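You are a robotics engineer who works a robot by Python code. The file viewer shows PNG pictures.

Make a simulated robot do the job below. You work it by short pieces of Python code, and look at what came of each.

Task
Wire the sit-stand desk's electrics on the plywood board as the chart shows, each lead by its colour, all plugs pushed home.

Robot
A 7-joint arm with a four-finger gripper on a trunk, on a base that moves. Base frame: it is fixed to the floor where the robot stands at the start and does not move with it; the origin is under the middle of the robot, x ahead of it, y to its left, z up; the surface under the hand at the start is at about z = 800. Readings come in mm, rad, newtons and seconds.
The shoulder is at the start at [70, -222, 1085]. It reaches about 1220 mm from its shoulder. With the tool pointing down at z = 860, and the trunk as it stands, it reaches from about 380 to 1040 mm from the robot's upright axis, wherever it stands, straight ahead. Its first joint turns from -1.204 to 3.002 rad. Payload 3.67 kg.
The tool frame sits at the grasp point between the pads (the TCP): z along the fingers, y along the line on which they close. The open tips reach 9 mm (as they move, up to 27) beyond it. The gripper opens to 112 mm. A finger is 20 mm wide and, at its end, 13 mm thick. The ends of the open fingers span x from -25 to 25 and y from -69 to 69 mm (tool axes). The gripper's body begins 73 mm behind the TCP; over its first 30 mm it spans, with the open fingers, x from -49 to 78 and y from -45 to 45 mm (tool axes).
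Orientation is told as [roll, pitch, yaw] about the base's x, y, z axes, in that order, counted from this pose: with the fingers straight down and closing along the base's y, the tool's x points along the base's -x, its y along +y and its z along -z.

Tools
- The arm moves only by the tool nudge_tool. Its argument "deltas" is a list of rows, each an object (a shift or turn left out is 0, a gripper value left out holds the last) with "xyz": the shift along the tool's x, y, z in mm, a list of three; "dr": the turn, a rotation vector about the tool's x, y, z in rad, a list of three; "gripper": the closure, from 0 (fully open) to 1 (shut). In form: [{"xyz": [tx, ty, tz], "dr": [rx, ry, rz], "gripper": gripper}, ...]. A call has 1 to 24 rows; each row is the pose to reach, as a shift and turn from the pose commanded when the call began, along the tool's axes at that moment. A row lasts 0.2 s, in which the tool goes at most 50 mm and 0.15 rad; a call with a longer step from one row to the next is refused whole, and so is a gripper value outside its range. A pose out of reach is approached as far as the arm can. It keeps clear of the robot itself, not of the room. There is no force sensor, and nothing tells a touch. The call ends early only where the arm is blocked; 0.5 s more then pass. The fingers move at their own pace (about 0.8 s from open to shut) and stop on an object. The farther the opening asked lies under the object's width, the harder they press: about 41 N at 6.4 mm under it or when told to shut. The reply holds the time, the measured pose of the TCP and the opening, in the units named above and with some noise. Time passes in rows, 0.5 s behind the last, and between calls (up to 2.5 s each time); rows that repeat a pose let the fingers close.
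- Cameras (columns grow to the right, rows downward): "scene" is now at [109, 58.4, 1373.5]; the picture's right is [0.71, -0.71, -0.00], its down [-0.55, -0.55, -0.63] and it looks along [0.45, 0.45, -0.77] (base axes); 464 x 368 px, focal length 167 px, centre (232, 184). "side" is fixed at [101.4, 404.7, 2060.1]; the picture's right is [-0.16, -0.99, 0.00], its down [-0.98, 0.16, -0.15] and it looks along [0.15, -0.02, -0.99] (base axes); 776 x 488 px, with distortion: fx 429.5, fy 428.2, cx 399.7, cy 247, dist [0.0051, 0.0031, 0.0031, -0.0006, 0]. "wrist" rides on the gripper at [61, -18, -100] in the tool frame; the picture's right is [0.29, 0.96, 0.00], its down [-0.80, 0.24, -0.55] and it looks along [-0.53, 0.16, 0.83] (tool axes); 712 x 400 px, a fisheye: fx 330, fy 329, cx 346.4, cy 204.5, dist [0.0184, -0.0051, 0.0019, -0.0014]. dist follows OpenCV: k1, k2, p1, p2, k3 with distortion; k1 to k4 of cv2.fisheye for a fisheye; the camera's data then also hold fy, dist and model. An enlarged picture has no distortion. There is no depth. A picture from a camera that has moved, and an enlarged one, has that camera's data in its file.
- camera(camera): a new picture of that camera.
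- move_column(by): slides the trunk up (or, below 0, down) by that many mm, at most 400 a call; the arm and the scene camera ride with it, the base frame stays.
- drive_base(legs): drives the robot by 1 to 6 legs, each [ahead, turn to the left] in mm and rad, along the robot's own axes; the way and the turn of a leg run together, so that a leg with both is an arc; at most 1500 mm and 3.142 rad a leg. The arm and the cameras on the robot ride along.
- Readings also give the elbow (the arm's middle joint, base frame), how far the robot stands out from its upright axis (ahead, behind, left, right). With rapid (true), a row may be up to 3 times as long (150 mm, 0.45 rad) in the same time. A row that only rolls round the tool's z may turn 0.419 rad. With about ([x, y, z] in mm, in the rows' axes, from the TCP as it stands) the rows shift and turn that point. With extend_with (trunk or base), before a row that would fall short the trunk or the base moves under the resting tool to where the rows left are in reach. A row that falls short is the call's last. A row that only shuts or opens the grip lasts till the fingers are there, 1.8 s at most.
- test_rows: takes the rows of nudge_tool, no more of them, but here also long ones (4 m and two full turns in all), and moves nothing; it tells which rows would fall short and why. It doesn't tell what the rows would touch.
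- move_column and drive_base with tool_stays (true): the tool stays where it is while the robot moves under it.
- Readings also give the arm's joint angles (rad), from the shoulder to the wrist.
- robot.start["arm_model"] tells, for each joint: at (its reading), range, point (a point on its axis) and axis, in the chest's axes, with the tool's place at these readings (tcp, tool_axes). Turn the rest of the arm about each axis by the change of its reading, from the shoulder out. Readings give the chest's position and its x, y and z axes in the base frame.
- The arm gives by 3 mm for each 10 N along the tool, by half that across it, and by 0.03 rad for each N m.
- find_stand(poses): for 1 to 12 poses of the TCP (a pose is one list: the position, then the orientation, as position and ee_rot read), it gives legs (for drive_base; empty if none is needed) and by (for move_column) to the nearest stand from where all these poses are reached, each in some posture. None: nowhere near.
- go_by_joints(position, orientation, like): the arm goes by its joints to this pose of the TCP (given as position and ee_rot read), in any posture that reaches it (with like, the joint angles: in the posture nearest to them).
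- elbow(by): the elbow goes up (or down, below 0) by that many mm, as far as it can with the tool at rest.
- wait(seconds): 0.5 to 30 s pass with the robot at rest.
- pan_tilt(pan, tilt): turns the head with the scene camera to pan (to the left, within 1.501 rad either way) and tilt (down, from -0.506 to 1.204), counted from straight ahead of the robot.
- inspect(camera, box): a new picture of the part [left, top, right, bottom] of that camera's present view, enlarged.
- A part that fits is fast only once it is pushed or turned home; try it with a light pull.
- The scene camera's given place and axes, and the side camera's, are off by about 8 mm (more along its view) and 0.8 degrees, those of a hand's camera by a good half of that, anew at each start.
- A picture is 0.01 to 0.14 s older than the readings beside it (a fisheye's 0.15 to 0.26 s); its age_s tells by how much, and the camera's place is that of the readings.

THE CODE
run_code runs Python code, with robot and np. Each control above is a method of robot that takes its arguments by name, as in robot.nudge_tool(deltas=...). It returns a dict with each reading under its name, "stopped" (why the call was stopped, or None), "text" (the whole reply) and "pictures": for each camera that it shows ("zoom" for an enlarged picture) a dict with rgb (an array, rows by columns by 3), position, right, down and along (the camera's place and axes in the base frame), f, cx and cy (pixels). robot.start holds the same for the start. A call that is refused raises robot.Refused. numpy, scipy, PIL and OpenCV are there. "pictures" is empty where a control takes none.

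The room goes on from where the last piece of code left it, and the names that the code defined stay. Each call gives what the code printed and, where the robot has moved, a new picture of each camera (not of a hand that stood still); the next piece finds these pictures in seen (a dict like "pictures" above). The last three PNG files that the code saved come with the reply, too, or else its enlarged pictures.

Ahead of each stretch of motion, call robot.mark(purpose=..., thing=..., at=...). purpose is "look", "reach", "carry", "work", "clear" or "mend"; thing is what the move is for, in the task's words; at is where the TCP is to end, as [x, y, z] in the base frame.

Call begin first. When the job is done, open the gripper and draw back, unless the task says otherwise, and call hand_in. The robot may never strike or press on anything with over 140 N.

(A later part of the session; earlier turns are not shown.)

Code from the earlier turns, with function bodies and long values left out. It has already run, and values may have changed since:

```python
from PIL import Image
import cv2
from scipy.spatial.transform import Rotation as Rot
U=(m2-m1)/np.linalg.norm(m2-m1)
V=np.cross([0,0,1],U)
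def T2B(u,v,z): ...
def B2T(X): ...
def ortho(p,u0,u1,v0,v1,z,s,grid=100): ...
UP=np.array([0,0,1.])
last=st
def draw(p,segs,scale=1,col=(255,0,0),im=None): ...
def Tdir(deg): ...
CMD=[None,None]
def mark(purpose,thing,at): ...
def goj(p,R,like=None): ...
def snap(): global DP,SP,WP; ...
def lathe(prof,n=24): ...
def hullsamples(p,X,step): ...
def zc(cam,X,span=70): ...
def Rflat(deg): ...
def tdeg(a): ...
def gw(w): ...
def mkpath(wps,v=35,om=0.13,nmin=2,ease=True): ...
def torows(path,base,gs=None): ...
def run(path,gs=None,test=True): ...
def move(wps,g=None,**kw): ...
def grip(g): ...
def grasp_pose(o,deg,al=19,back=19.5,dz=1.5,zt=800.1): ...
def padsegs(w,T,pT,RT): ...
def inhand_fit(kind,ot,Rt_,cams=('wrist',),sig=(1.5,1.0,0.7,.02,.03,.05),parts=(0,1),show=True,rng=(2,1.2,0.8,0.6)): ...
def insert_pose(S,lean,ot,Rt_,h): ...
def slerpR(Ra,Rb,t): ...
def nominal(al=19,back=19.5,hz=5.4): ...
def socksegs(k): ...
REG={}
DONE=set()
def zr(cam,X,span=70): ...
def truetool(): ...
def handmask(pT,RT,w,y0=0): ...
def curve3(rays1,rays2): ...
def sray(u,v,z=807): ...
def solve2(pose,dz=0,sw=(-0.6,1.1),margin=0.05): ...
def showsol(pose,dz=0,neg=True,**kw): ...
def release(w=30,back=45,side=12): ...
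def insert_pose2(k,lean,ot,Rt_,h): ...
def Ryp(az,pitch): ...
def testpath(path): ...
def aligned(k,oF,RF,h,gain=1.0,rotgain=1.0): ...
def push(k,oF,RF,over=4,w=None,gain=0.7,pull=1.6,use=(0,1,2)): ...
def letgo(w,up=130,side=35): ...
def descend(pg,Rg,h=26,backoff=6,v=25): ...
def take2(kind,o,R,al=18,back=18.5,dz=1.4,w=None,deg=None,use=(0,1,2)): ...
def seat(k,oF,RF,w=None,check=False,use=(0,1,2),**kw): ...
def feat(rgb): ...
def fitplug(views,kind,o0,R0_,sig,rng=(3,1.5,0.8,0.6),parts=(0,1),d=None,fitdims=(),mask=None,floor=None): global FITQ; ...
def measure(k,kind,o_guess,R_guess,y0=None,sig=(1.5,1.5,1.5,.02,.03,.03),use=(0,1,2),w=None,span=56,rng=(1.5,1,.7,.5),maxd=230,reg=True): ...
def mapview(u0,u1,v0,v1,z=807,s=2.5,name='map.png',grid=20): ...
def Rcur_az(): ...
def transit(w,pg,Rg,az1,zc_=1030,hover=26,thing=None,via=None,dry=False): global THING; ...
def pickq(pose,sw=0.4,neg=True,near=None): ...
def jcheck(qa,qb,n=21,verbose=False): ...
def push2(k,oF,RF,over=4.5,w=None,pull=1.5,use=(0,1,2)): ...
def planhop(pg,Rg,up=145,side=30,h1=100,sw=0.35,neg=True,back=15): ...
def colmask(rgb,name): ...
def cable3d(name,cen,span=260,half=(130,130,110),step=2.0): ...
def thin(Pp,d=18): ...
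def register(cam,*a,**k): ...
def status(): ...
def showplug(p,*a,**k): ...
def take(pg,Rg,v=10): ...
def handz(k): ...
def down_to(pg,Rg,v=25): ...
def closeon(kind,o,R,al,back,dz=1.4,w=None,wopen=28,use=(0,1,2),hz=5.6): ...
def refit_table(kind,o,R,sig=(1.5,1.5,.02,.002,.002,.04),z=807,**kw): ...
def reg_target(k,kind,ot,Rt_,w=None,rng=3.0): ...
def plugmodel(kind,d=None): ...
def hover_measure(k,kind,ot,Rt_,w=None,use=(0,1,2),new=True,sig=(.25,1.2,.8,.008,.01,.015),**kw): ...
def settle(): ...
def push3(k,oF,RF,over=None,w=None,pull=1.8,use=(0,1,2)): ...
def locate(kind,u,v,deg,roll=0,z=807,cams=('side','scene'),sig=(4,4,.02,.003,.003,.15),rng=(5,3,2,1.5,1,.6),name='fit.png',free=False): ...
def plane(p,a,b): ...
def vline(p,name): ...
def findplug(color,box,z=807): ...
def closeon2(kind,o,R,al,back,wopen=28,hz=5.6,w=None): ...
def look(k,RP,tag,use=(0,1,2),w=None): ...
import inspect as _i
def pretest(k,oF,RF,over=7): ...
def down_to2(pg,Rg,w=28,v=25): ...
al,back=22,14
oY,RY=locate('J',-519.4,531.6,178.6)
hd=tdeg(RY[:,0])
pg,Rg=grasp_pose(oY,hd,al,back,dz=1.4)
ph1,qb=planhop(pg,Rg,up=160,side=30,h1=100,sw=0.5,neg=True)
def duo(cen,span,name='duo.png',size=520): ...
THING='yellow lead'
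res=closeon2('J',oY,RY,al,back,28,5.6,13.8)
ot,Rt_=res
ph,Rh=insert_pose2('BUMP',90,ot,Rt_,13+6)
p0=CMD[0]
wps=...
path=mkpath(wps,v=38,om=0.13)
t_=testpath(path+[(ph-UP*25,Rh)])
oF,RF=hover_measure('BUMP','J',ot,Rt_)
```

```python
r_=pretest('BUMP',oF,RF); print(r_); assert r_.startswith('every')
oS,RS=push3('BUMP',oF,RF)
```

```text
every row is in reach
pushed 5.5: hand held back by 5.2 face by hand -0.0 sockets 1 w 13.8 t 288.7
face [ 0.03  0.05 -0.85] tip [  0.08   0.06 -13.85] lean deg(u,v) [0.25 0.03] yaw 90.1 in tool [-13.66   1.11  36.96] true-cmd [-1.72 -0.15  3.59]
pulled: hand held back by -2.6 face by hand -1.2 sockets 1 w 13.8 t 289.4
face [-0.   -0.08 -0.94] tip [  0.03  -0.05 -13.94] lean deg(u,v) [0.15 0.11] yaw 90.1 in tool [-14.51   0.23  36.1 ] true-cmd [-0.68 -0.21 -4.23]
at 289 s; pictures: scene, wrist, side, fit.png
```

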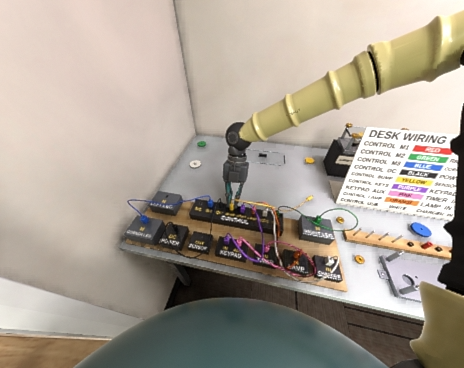

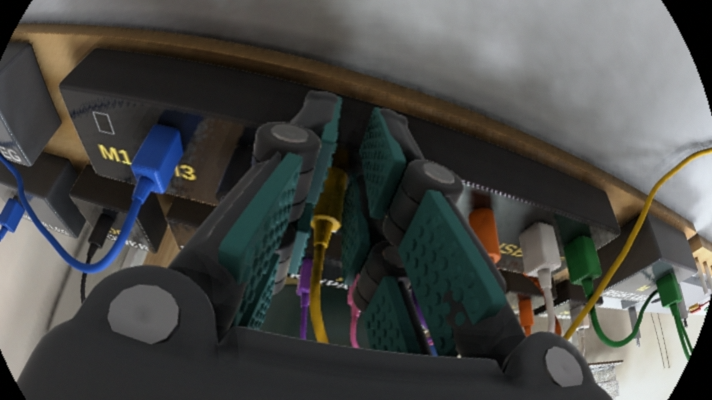

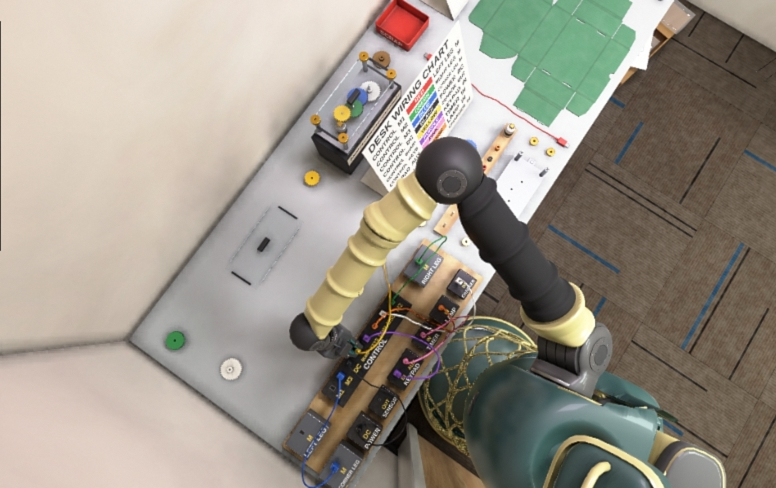

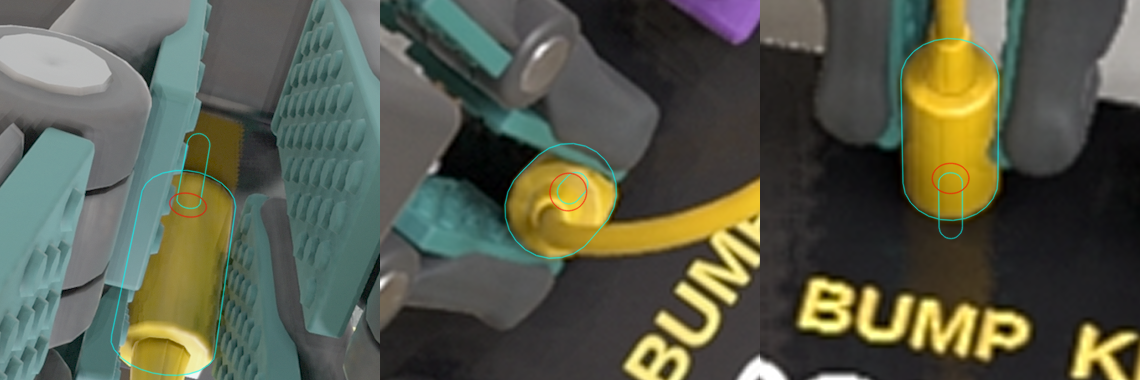

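```python
DONE.add('BUMP')
def mapview2(cam,u0,u1,v0,v1,z=807,s=2.5,grid=20):
    p=zr(cam,T2B((u0+u1)/2,(v0+v1)/2,z),max(u1-u0,v1-v0)*1.15)
    return ortho(p,u0,u1,v0,v1,z,s,grid=grid)
register('scene',T2B(-60,540,807),maxd=420)
Image.fromarray(mapview2('scene',-260,100,380,700,807,2.2,20)).save('map.png')
```

```text
at 289 s; pictures: map.png
```

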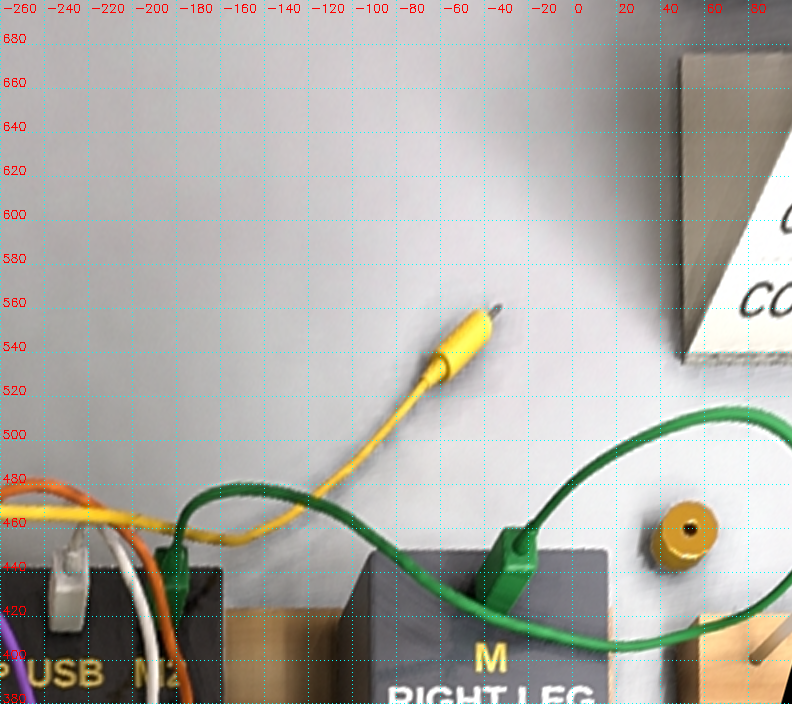

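```python
letgo(24,up=150,side=45); settle(); snap(); status()
register('scene',T2B(-60,540,807),maxd=420)
Image.fromarray(mapview2('scene',-260,100,380,700,807,2.2,20)).save('map.png')
duo(T2B(-220,430,860),380)
```

```text
t 291.7 tcp [-354.  466. 1029.] w 23.5 q [2.33, 0.408, 0.949, 1.861, 2.587, 1.325, 1.154] elbow [  72.  388. 1389.]
at 292 s; pictures: scene, wrist, side, map.png, duo.png
```

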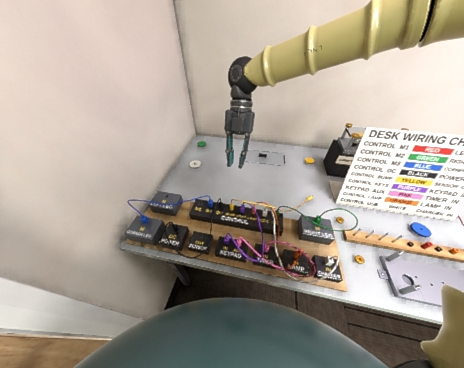

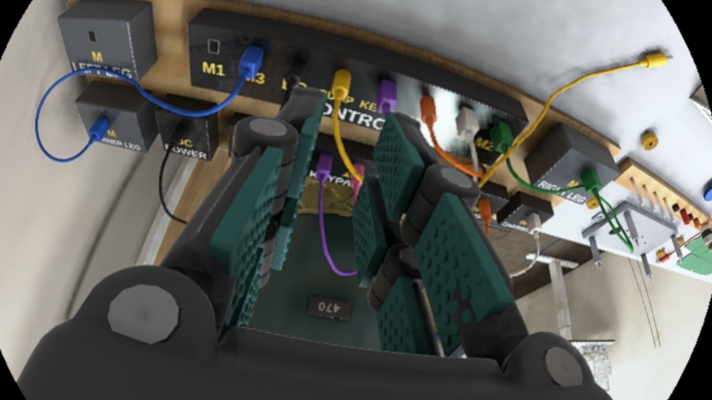

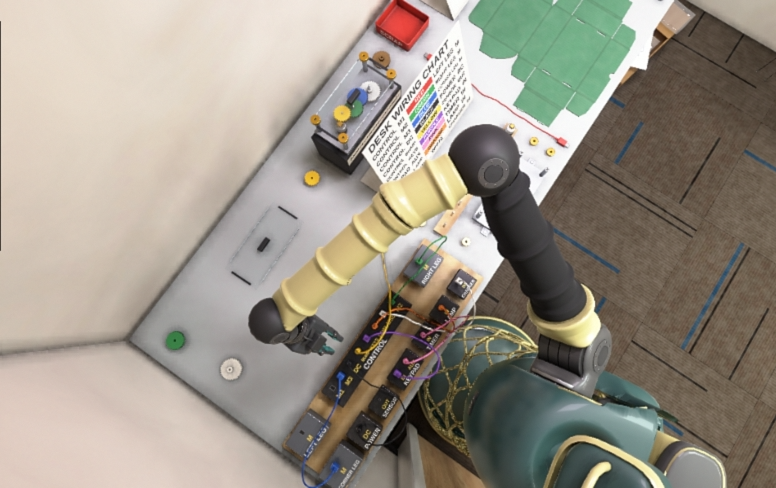

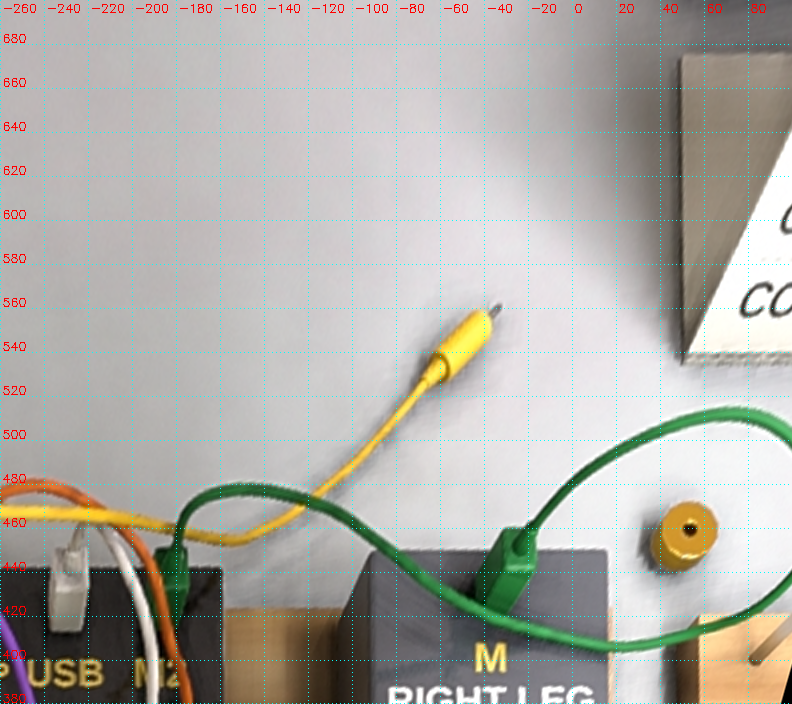

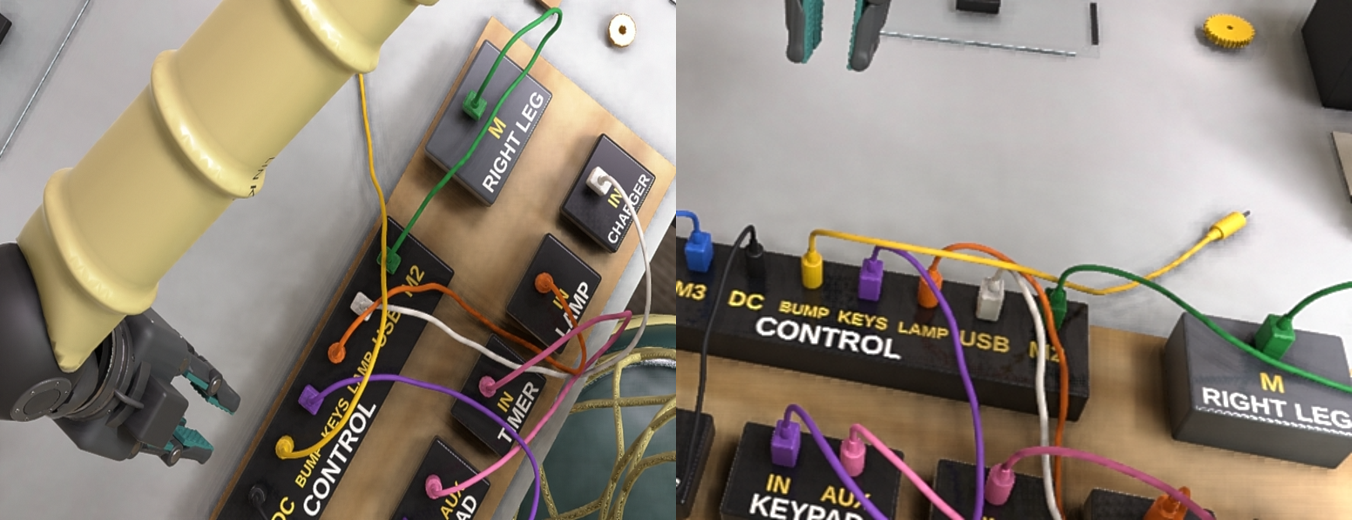

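```python
import linecache
oY,RY=locate('J',-41,554,47,cams=('scene',))
ks=sorted([k for k in linecache.cache if k.startswith('code')],key=lambda k:int(k[4:]))
print(ks[-25:])
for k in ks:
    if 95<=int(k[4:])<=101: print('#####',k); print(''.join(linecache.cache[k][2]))
```

```text
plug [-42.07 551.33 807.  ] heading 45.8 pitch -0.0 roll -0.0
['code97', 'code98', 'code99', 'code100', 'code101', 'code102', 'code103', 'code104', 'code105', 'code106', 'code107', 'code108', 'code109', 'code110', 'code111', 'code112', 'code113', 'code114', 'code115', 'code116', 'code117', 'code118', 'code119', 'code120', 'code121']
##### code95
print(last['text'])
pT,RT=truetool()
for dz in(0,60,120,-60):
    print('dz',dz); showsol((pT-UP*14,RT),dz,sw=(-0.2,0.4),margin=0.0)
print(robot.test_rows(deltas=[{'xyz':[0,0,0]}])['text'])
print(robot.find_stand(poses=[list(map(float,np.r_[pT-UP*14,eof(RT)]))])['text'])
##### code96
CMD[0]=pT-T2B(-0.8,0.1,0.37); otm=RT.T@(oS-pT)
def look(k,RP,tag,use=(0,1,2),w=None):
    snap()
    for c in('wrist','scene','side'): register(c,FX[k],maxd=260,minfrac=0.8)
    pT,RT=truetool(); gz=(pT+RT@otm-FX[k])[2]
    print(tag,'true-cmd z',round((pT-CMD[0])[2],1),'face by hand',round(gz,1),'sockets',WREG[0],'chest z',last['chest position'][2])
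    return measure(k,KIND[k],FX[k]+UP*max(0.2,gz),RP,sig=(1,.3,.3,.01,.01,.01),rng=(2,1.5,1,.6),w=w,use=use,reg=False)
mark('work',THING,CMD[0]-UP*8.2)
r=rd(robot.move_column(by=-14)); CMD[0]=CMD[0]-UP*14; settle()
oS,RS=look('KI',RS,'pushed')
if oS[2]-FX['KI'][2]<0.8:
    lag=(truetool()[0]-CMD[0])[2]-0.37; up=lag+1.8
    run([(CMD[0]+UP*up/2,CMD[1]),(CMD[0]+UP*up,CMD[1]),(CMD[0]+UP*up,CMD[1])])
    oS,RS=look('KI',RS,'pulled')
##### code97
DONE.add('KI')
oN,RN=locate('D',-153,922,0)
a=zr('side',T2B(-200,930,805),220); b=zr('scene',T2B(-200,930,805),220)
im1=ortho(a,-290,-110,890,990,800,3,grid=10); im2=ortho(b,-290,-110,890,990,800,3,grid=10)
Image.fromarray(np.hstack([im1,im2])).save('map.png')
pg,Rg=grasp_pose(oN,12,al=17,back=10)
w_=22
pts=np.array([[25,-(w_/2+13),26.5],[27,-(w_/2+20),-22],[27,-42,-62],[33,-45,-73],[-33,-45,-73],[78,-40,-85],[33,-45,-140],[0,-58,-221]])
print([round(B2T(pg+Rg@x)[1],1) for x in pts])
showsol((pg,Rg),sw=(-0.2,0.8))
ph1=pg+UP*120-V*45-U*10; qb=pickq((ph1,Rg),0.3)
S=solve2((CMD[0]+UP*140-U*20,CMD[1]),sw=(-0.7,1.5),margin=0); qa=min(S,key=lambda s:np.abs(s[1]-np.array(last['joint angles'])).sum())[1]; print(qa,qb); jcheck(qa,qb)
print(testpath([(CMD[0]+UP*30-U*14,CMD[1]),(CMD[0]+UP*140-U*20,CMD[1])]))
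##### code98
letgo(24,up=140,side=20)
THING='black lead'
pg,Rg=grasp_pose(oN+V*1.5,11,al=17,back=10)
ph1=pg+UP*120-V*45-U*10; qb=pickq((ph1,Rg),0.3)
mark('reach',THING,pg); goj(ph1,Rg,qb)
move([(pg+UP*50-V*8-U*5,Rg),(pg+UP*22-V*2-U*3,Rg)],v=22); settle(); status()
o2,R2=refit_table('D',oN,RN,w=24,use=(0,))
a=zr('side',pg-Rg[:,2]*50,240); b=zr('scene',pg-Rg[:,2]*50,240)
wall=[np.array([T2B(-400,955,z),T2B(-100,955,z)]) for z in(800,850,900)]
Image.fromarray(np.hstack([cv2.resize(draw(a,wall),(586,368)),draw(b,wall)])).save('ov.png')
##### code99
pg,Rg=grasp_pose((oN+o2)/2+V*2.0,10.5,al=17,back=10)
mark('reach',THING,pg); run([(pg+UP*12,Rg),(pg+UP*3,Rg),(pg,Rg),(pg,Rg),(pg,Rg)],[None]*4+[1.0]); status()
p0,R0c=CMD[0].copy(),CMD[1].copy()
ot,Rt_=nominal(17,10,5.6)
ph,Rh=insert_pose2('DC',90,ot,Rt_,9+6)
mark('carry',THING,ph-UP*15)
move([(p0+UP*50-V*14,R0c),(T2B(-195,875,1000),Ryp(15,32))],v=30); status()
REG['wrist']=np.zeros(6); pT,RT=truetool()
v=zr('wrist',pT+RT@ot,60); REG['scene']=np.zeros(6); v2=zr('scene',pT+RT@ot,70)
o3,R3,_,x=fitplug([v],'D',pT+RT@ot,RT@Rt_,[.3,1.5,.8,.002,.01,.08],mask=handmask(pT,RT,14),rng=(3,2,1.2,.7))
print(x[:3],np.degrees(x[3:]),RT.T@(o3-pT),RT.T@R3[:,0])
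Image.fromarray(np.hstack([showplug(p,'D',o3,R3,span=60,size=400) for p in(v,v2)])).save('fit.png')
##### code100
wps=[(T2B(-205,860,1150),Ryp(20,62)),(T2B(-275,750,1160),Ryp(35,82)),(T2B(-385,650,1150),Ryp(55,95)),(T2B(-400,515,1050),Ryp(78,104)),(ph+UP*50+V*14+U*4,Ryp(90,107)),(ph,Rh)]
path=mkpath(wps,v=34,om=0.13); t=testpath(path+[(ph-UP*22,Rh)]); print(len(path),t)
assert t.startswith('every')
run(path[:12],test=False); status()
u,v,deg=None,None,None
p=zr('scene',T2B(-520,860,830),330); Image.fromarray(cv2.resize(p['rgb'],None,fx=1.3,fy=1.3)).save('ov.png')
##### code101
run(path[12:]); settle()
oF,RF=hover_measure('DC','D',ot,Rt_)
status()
at 292 s; pictures: fit.png
```

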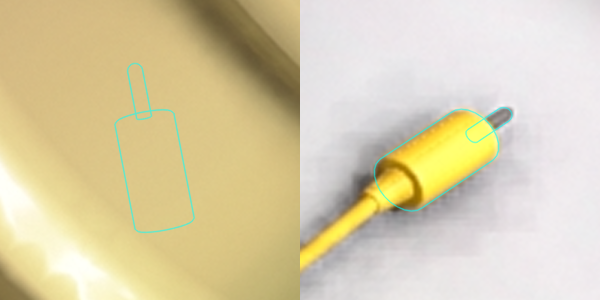

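```python
P=cable3d('blue',T2B(-490,370,880),260,(100,70,70)); print(thin(P))
for c in('side','scene'): register(c,T2B(-200,420,850),maxd=420)
P=cable3d('yellow',T2B(-220,440,860),400,(170,110,70)); print(thin(P))
al,back=17,11
cen=oY-RY[:,0]*13
pg,Rg=grasp_pose(cen+Tdir(24)*13,24,al,back,dz=1.4); print(B2T(pg),B2T(pg-Rg[:,2]*221.5)); showsol((pg,Rg),neg=None,sw=(-0.3,1.2))
ot2,Rt2=nominal(al,back,5.6)
for lean in (90,180):
    ph,Rh=insert_pose2('SE',lean,ot2,Rt2,-6); print('SE',lean,B2T(ph),B2T(ph+Rh@[78,-18,-73])); showsol((ph,Rh),neg=None,sw=(0.3,1.4))
```

```text
[[-582.  353.  862.]
 [-563.  353.  867.]
 [-548.  353.  875.]
 [-532.  355.  887.]
 [-515.  357.  895.]
 [-498.  359.  902.]
 [-482.  362.  908.]
 [-467.  367.  913.]
 [-451.  376.  914.]
 [-440.  398.  836.]
 [-435.  385.  908.]
 [-436.  393.  852.]
 [-433.  391.  869.]
 [-429.  390.  884.]
 [-428.  386.  896.]
 [-428.  398.  850.]
 [-426.  393.  859.]
 [-424.  385.  872.]
 [-422.  384.  887.]]
[[-360.  368.  846.]
 [-359.  394.  808.]
 [-356.  385.  822.]
 [-353.  390.  868.]
 [-354.  395.  846.]
 [-349.  375.  838.]
 [-352.  390.  892.]
 [-348.  374.  892.]
 [-348.  383.  859.]
 [-347.  376.  877.]
 [-347.  389.  906.]
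 [-343.  368.  848.]
 [-344.  374.  919.]
 [-343.  380.  921.]
 [-336.  374.  928.]
 [-321.  364.  853.]
 [-304.  362.  858.]
 [-274.  363.  854.]
 [-262.  366.  853.]
 [-238.  369.  847.]
 [-230.  373.  925.]
 [-225.  377.  833.]
 [-218.  380.  915.]
 [-218.  382.  822.]
 [-207.  389.  902.]
 [-197.  397.  889.]
 [-196.  399.  804.]
 [-189.  368.  922.]
 [-184.  405.  875.]
 [-173.  413.  863.]
 [-163.  422.  849.]
 [-155.  434.  835.]
 [-147.  446.  823.]
 [-135.  457.  816.]
 [-124.  467.  810.]
 [-110.  481.  806.]
 [ -97.  493.  805.]]
[-65.78 535.49 833.16] [-259.29  449.33  897.92]
    0.0 [ 2.28 -0.21  0.18  2.17 -1.52 -1.28 -0.09] [-225.  377. 1373.]
    0.17 [ 2.24 -0.07  0.27  2.17 -1.59 -1.44 -0.09] [-157.  407. 1367.]
    0.35 [ 2.2   0.07  0.36  2.17 -1.66 -1.6  -0.1 ] [ -91.  432. 1348.]
    0.52 [ 2.14  0.21  0.46  2.17 -1.73 -1.75 -0.12] [ -26.  452. 1319.]
    0.7 [ 2.06  0.34  0.57  2.17 -1.81 -1.91 -0.15] [  35.  466. 1279.]
SE 90 [-428.64  295.35  861.26] [-446.64  391.29  908.26]
    0.35 [ 2.51 -0.08  0.72  2.17 -0.22 -0.64 -2.1 ] [-161.  307. 1470.]
    0.52 [ 2.4   0.03  0.81  2.17 -0.48 -0.69 -1.86] [-116.  356. 1439.]
    0.52 [2.4  0.03 0.81 2.17 2.66 0.69 1.28] [-116.  356. 1439.]
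    0.7 [ 2.29  0.12  0.91  2.17 -0.7  -0.78 -1.66] [ -74.  400. 1396.]
    0.7 [2.29 0.12 0.91 2.17 2.45 0.78 1.48] [ -74.  400. 1396.]
    0.87 [ 2.17  0.21  1.02  2.17 -0.87 -0.89 -1.51] [ -39.  438. 1344.]
    0.87 [2.17 0.21 1.02 2.17 2.27 0.89 1.63] [ -39.  438. 1344.]
    1.05 [ 2.03  0.28  1.14  2.17 -1.01 -1.02 -1.4 ] [ -10.  469. 1284.]
    1.05 [2.03 0.28 1.14 2.17 2.14 1.02 1.74] [ -10.  469. 1284.]
    1.22 [ 1.89  0.33  1.28  2.17 -1.12 -1.16 -1.31] [  12.  492. 1217.]
    1.22 [1.89 0.33 1.28 2.17 2.02 1.16 1.83] [  12.  492. 1217.]
    1.4 [ 1.73  0.36  1.42  2.17 -1.21 -1.31 -1.24] [  24.  506. 1146.]
    1.4 [1.73 0.36 1.42 2.17 1.93 1.31 1.9 ] [  24.  506. 1146.]
SE 180 [-454.69  269.3   861.26] [-550.63  251.3   908.26]
    0.35 [ 2.52 -0.23  0.91  2.12  2.48  0.86  0.07] [-239.  273. 1464.]
    0.52 [ 2.4  -0.15  0.98  2.12 -0.83 -0.96 -2.93] [-206.  330. 1434.]
    0.52 [ 2.4  -0.15  0.98  2.12  2.32  0.96  0.21] [-206.  330. 1434.]
    0.7 [ 2.28 -0.07  1.06  2.12 -0.96 -1.09 -2.81] [-177.  382. 1392.]
    0.7 [ 2.28 -0.07  1.06  2.12  2.18  1.09  0.33] [-177.  382. 1392.]
    0.87 [ 2.14 -0.    1.15  2.12 -1.07 -1.22 -2.72] [-151.  426. 1340.]
    0.87 [ 2.14 -0.    1.15  2.12  2.07  1.22  0.42] [-151.  426. 1340.]
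    1.05 [ 2.01  0.05  1.25  2.12 -1.17 -1.36 -2.65] [-131.  463. 1281.]
    1.05 [2.01 0.05 1.25 2.12 1.97 1.36 0.49] [-131.  463. 1281.]
    1.22 [ 1.87  0.09  1.35  2.12 -1.25 -1.51 -2.59] [-115.  489. 1215.]
    1.22 [1.87 0.09 1.35 2.12 1.89 1.51 0.55] [-115.  489. 1215.]
    1.4 [ 1.72  0.11  1.46  2.12 -1.33 -1.66 -2.55] [-106.  506. 1144.]
    1.4 [1.72 0.11 1.46 2.12 1.82 1.66 0.59] [-106.  506. 1144.]
at 292 s; pictures: 2971_zoom.png, 2972_zoom.png, 2973_zoom.png
```

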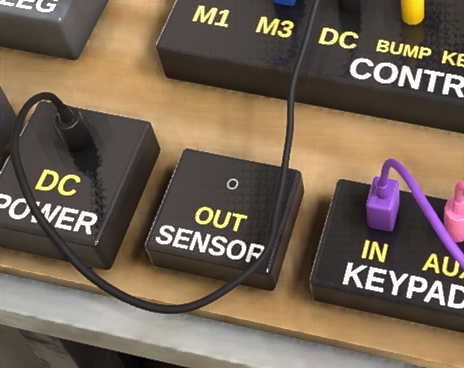

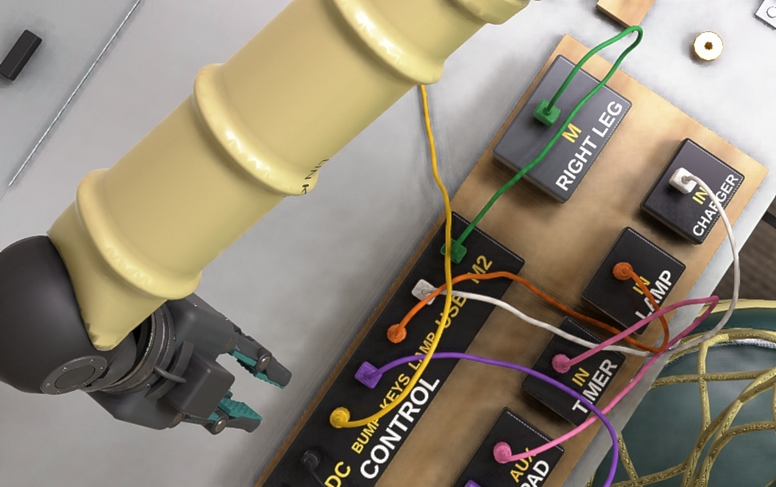

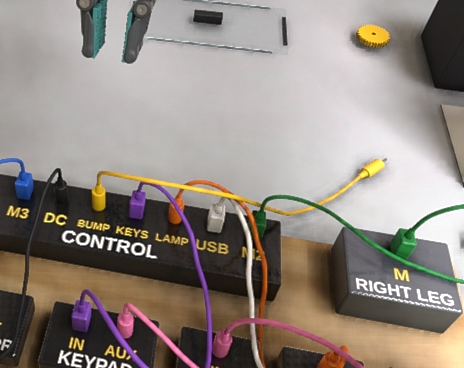

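```python
pT,RT=truetool(); Wc=pT-RT[:,2]*221.5
ims=[]
for c in('side','scene'):
    p=zr(c,Wc+RT[:,2]*60,330); d=Wc-p['position']; d/=np.linalg.norm(d); e1=np.cross(d,UP+0.3*U); e1/=np.linalg.norm(e1); e2=np.cross(d,e1)
    th=np.linspace(0,2*np.pi,60)
    L=[Wc+np.outer(np.cos(th),e1)*r+np.outer(np.sin(th),e2)*r for r in(40,50,60)]
    ims.append(cv2.resize(draw(p,L),None,fx=520/p['rgb'].shape[0],fy=520/p['rgb'].shape[0]))
Image.fromarray(np.hstack(ims)).save('ov.png')
```

```text
at 292 s; pictures: ov.png
```

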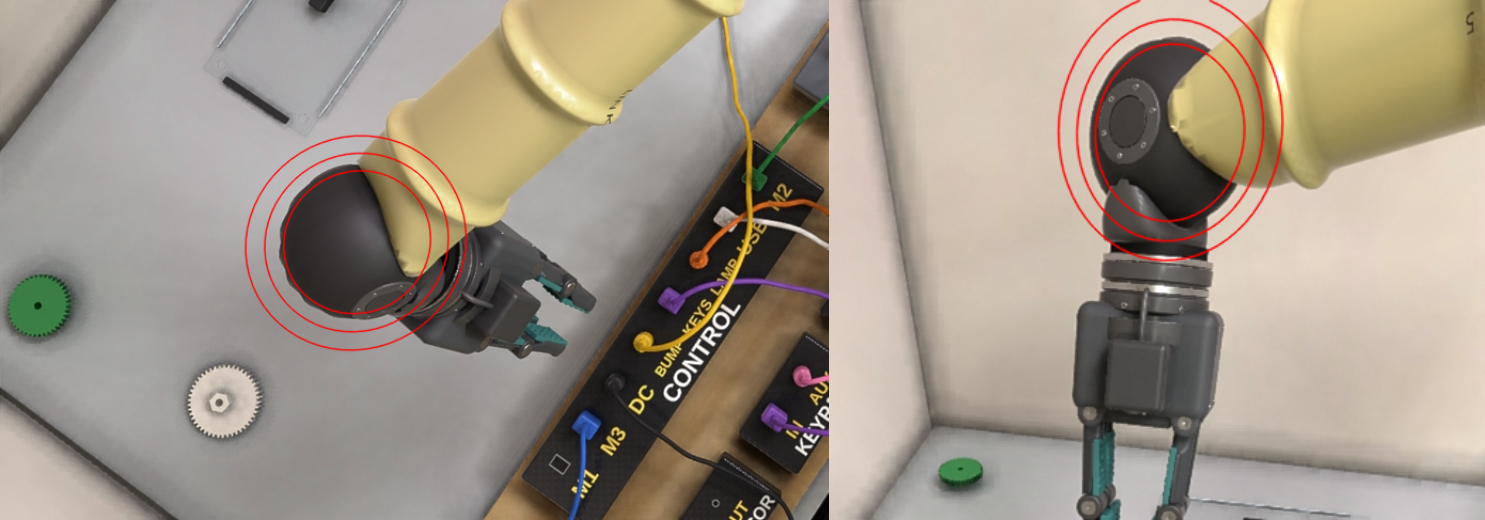

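```python
al,back=18,11; hg=25
cen=oY-RY[:,0]*13
pg,Rg=grasp_pose(cen+Tdir(hg)*13,hg,al,back,dz=1.4); print(B2T(pg),B2T(pg-Rg[:,2]*221.5))
ph1=pg+UP*125-Tdir(hg)*15+V*25
qa=np.array(last['joint angles'])
for sw in(0.0,0.3):
    qb=pickq((ph1,Rg),sw,True); print(qa,qb); jcheck(qa,qb)
```

```text
[-65.16 535.47 833.47] [-256.08  446.44  901.91]
[2.33 0.41 0.95 1.86 2.59 1.32 1.15] [ 2.53 -0.16  0.23  2.19 -1.45 -1.28 -0.34]
t tcp(3) zmin umin umax vmax wrist(3) elbow(3)
0.0 [-352  465 1028  994 -397 -307  569 -352  549 1233   73  389 1392]
0.2 [-395  609  967  928 -449 -330  656 -368  525 1170   20  380 1416]
0.4 [-480  607  955  909 -520 -387  653 -364  505 1115  -33  366 1436]
0.6 [-445  490  873  834 -486 -368  538 -344  488 1071  -86  347 1452]
0.8 [-239  457  832  797 -313 -193  518 -311  476 1041 -137  324 1463]
1.0 [ -79  554  958  926 -179  -36  595 -270  465 1027 -187  296 1470]
[2.33 0.41 0.95 1.86 2.59 1.32 1.15] [ 2.44  0.12  0.41  2.19 -1.59 -1.6  -0.33]
t tcp(3) zmin umin umax vmax wrist(3) elbow(3)
0.0 [-352  465 1028  994 -397 -307  569 -352  549 1233   73  389 1392]
0.2 [-406  617  982  945 -450 -332  663 -353  532 1180   47  385 1404]
0.4 [-494  592  988  941 -535 -391  638 -345  515 1132   21  381 1415]
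0.6 [-444  453  908  866 -488 -360  521 -327  498 1090   -5  374 1426]
0.8 [-226  433  852  815 -302 -181  502 -301  482 1054  -30  367 1435]
1.0 [ -79  554  958  926 -179  -36  595 -270  465 1027  -55  357 1444]
at 292 s; pictures: none, as the robot has not moved
```

```python
for pos,pit in(((-120,545,1020),55),((-110,550,1050),40)):
    pw=T2B(*pos); Rw=Ryp(hg,pit); qb=pickq((pw,Rw),0.25,True); print(pos,pit,qb); jcheck(qa,qb,verbose=True)
```

```text
(-120, 545, 1020) 55 [ 2.78  0.08  0.29  2.13 -1.01 -0.98 -0.87]
t tcp(3) zmin umin umax vmax wrist(3) elbow(3)
0.0 [-352  465 1028  994 -397 -307  569 -352  549 1233   73  389 1392]
0.1 [-357  545 1002  974 -409 -301  612 -352  540 1223   60  376 1411]
0.2 [-372  614 1010  971 -427 -308  660 -349  532 1214   47  362 1429]
0.3 [-401  653 1035  990 -455 -332  697 -343  525 1206   35  347 1447]
0.4 [-434  656 1057 1012 -472 -346  702 -334  519 1200   22  331 1463]
0.5 [-456  627 1059 1017 -503 -366  670 -322  514 1195   10  314 1479]
0.6 [-449  584 1038  992 -492 -365  622 -309  510 1192   -2  295 1495]
0.7 [-405  545 1005  962 -452 -311  587 -293  506 1192  -13  275 1509]
0.8 [-325  523  978  946 -365 -229  570 -275  501 1193  -25  255 1522]
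0.9 [-223  525  979  945 -286 -159  561 -256  497 1196  -36  233 1534]
1.0 [-120  545 1020  984 -208  -75  587 -235  491 1201  -48  211 1545]
(-110, 550, 1050) 40 [ 2.77  0.05  0.34  2.14 -1.2  -1.18 -0.72]
t tcp(3) zmin umin umax vmax wrist(3) elbow(3)
0.0 [-352  465 1028  994 -397 -307  569 -352  549 1233   73  389 1392]
0.1 [-363  548 1002  974 -414 -306  613 -355  538 1224   59  377 1411]
0.2 [-387  616 1014  975 -438 -320  663 -354  528 1215   44  363 1429]
0.3 [-426  647 1042  996 -471 -350  690 -351  520 1207   30  349 1446]
0.4 [-465  636 1061 1015 -504 -370  684 -345  512 1200   17  333 1463]
0.5 [-485  594 1056 1015 -532 -392  635 -336  505 1194    3  316 1478]
0.6 [-467  543 1025  980 -509 -383  579 -326  499 1190  -11  298 1493]
0.7 [-406  505  987  946 -452 -310  557 -313  494 1188  -24  279 1507]
0.8 [-309  496  966  938 -353 -226  547 -298  489 1187  -37  259 1520]
0.9 [-202  515  985  947 -283 -162  551 -282  484 1189  -50  238 1532]
1.0 [-110  550 1050 1014 -208  -64  593 -264  478 1192  -63  216 1542]
at 292 s; pictures: none, as the robot has not moved
```

```python
pw=T2B(-120,545,1020); Rw=Ryp(hg,55); qb=pickq((pw,Rw),0.25,True)
mark('reach',THING,pg); goj(pw,Rw,qb)
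path=mkpath([(pg+UP*85+V*10-Tdir(hg)*14,Ryp(hg,26)),(pg+UP*24+V*2-Tdir(hg)*3,Rg)],v=26,om=0.1)
t_=testpath(path+[(pg,Rg)]); print(len(path),t_); assert t_.startswith('every')
run(path,[gw(36)]); settle(); snap(); status()
o2,R2=refit_table('J',oY,RY,w=36,use=(0,))
duo(pg-Rg[:,2]*130,330)
```

```text
10 every row is in reach
t 301.2 tcp [-68. 539. 857.] w 35.8 q [2.334, -0.185, 0.201, 2.192, -1.529, -1.279, -0.127] elbow [-209.  364. 1398.]
plug [-41.61 550.6  807.  ] heading 45.2 pitch 0.0 moved [-0.2  -0.84 -0.  ] true-cmd [-0.19  0.83  0.24] reg 0
at 301 s; pictures: scene, wrist, side, fit.png, duo.png
```

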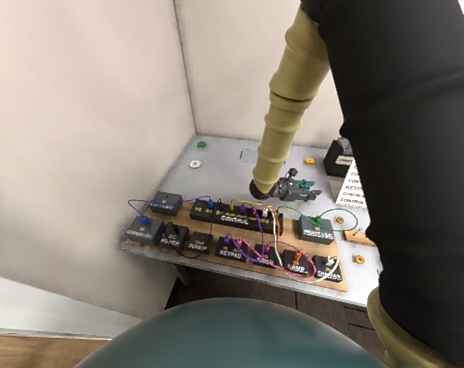

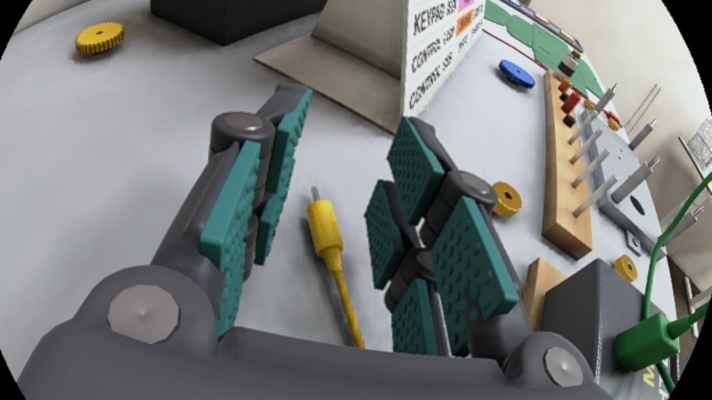

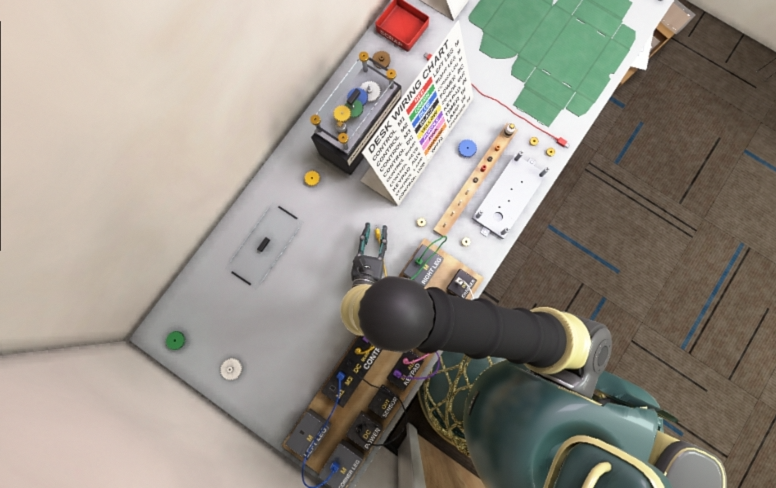

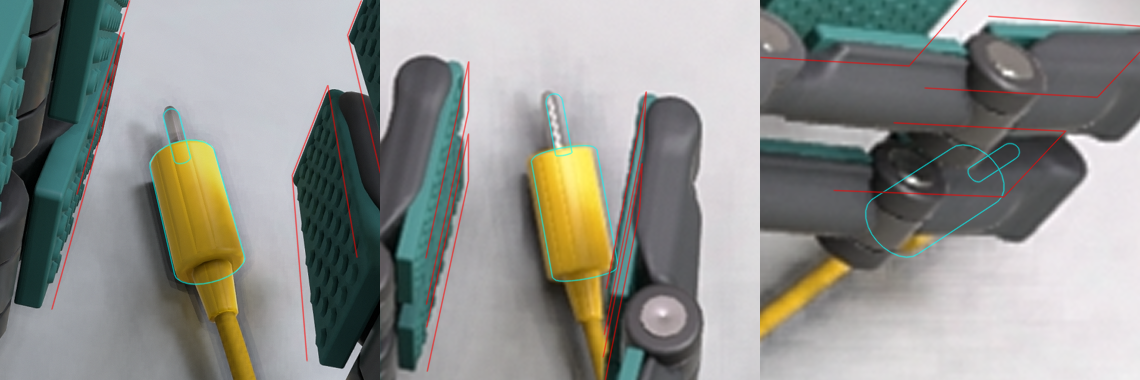

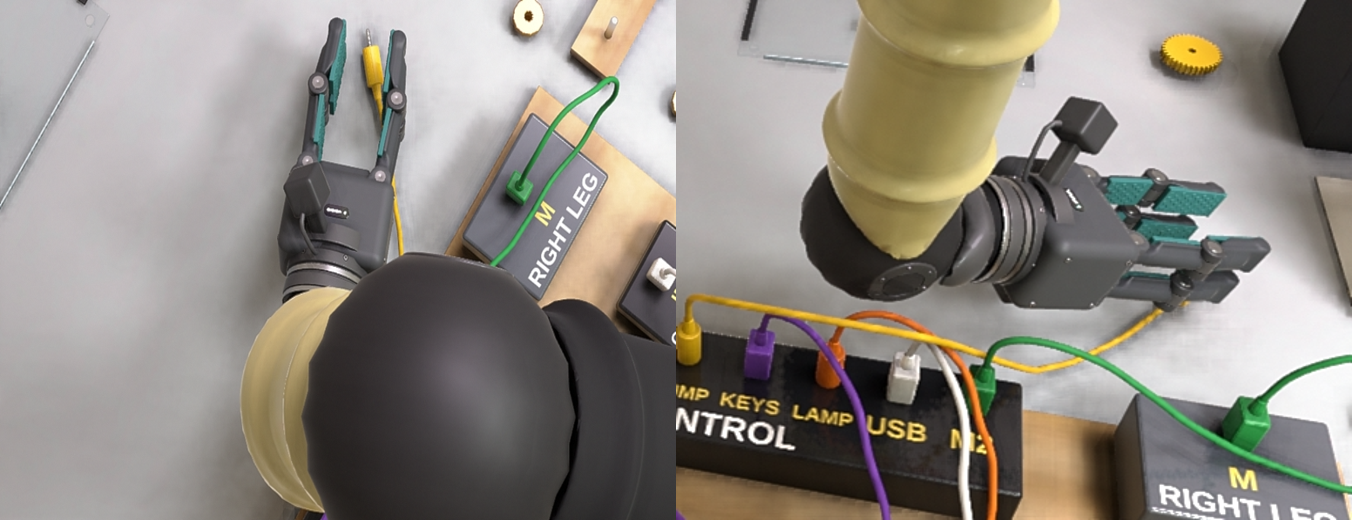

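```python
om=(oY+o2)/2; cen=om-R2[:,0]*17
pg,Rg=grasp_pose(cen+Tdir(hg)*17,hg,al,back,dz=1.4)
mark('reach',THING,pg); run([(pg+UP*13,Rg),(pg+UP*3,Rg),(pg,Rg),(pg,Rg),(pg,Rg)],[gw(32)]+[None]*3+[1.0]); settle(); snap(); status()
ot,Rt_=nominal(al,back,5.6)
REG['wrist']=np.zeros(6); pT,RT=truetool()
v=zr('wrist',pT+RT@ot,60); v2=zr('side',pT+RT@ot,70)
o3,R3,_,x=fitplug([v],'J',pT+RT@ot,RT@Rt_,[1.5,1.5,.8,.002,.01,.1],mask=handmask(pT,RT,14),rng=(3,2,1.2,.7))
print(x[:3],np.degrees(x[3:]),RT.T@(o3-pT),RT.T@R3[:,0])
Image.fromarray(np.hstack([showplug(p,'J',o3,R3,span=60,size=400) for p in(v,v2)])).save('fit.png')
```

```text
t 303.1 tcp [-64. 537. 834.] w 13.9 q [2.283, -0.19, 0.187, 2.182, -1.546, -1.278, -0.087] elbow [-213.  378. 1377.]
[ 2.13 -0.64  0.47] [0.   0.01 0.77] [-15.17   0.64  37.11] [ 0.31 -0.01  0.95]
at 303 s; pictures: scene, wrist, side, fit.png
```

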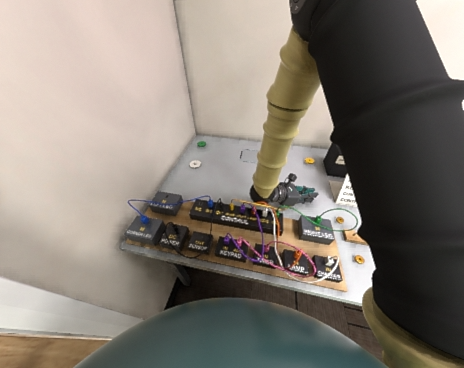

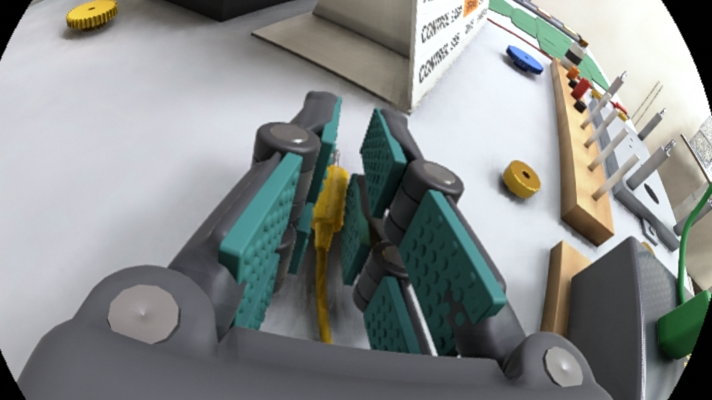

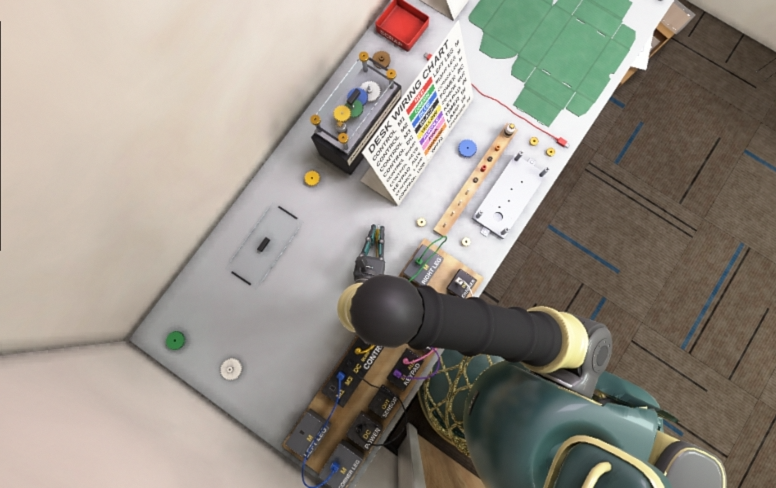

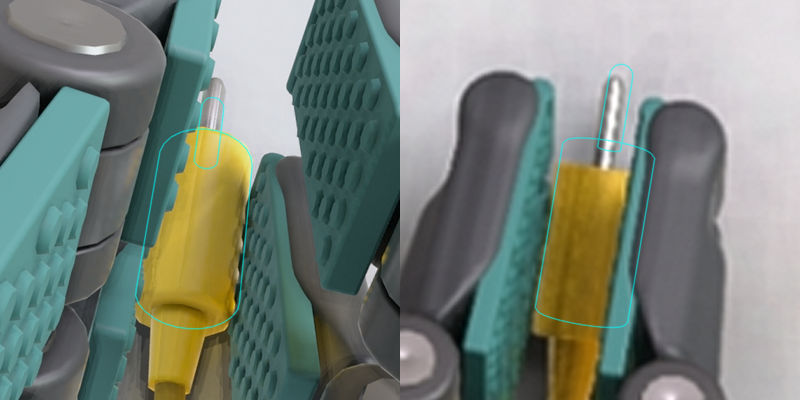

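```python
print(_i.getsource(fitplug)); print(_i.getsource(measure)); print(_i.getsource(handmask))
register('side',pT,maxd=420); v2=zr('side',pT+RT@ot,70)
best=[]
for pit in(0,6,12,18):
  for sh in(-2,1):
    R0_=RT@Rt_@Rot.from_rotvec([0,-np.radians(pit),0]).as_matrix(); o0=pT+RT@ot-(RT@Rt_)[:,0]*(26-sh)+R0_[:,0]*26
    o3,R3,dd,x=fitplug([v,v2],'J',o0,R0_,[3,1.5,3,.002,.1,.02],mask=handmask(pT,RT,14),rng=(3,2,1.2,.7))
    print(pit,sh,B2T(o3),np.degrees(np.arcsin(R3[2,0])).round(1),round(tdeg(R3[:,0]),1),[ (len(d),round(float(np.abs(d).mean()),2)) for d in dd] if isinstance(dd,list) else (len(dd),np.abs(dd).mean()))
    best.append((o3,R3))
o3,R3=best[4]
Image.fromarray(np.hstack([showplug(p,'J',o3,R3,span=60,size=400) for p in(v,v2)])).save('fit.png')
```

```text
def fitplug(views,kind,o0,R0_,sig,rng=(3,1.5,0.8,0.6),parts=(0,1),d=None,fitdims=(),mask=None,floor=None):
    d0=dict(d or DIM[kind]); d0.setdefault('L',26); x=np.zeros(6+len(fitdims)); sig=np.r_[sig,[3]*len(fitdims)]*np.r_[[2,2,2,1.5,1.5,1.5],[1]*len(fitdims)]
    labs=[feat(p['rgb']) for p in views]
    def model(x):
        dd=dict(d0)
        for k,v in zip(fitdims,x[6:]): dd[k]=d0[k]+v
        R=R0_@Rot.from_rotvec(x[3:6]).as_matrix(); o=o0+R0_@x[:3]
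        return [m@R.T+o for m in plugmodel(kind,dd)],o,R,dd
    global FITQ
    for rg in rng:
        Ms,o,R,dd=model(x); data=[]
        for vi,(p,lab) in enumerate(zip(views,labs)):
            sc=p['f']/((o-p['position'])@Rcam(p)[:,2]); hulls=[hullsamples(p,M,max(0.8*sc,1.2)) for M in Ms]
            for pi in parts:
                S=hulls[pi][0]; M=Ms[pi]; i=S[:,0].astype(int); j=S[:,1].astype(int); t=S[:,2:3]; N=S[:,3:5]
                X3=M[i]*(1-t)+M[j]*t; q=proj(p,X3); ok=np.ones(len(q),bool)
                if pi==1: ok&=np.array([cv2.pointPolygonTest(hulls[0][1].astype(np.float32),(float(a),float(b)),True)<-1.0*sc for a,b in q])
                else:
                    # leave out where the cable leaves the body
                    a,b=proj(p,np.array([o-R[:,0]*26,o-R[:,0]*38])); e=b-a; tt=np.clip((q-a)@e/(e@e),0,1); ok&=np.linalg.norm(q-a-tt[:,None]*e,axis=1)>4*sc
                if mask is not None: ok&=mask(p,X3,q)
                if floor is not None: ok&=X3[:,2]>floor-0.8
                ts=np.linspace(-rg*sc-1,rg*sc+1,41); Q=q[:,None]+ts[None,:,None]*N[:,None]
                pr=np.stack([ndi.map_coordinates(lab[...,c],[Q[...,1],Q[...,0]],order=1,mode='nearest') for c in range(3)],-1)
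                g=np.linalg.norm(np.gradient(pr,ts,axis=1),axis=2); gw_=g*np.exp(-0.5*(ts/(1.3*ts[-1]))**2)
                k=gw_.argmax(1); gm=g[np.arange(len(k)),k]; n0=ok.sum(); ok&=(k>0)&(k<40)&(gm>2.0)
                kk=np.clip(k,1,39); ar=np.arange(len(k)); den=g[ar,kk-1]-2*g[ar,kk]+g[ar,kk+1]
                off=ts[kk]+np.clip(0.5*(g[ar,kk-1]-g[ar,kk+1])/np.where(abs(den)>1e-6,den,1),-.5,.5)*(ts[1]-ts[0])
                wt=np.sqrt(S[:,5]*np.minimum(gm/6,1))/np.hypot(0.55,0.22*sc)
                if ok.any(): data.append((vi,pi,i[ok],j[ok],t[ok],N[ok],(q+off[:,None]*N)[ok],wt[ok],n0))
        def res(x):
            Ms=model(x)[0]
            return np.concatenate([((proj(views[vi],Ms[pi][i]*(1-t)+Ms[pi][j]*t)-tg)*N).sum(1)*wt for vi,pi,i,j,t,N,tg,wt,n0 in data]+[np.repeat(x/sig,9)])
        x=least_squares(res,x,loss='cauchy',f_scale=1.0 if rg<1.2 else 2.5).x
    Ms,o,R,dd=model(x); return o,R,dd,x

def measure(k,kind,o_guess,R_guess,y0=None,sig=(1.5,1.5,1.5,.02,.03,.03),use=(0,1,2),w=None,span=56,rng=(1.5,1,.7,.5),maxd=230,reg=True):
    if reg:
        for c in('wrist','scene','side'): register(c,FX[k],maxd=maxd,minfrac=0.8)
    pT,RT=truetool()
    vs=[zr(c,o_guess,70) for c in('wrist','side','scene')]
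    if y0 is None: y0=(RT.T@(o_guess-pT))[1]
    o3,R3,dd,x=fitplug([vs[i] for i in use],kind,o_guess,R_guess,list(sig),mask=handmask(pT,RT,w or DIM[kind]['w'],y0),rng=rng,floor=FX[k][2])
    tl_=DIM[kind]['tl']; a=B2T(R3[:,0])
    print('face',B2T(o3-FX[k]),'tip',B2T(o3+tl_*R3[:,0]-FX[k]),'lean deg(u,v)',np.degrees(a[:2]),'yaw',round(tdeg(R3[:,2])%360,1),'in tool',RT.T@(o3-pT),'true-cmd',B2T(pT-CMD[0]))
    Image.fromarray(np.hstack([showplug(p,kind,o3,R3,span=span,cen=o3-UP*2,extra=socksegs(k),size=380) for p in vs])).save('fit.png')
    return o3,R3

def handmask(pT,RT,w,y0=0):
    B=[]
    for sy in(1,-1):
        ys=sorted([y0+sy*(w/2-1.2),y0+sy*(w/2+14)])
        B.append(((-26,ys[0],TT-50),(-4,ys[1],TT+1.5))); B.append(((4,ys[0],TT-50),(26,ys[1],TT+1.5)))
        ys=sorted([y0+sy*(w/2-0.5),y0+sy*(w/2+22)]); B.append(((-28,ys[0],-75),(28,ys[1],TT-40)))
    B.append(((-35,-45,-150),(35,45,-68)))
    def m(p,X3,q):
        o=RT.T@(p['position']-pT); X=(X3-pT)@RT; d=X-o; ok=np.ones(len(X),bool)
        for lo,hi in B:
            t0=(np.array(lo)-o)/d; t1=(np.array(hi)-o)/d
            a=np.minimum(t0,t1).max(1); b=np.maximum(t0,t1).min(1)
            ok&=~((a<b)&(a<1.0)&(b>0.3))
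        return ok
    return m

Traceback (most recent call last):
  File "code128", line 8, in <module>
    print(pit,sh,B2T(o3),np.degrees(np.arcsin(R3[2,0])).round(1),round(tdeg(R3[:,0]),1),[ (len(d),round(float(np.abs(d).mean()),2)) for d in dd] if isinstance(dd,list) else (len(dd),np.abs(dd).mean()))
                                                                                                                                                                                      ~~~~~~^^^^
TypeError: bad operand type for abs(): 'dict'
at 303 s; pictures: 3058_zoom.png, 3059_zoom.png, 3060_zoom.png
```

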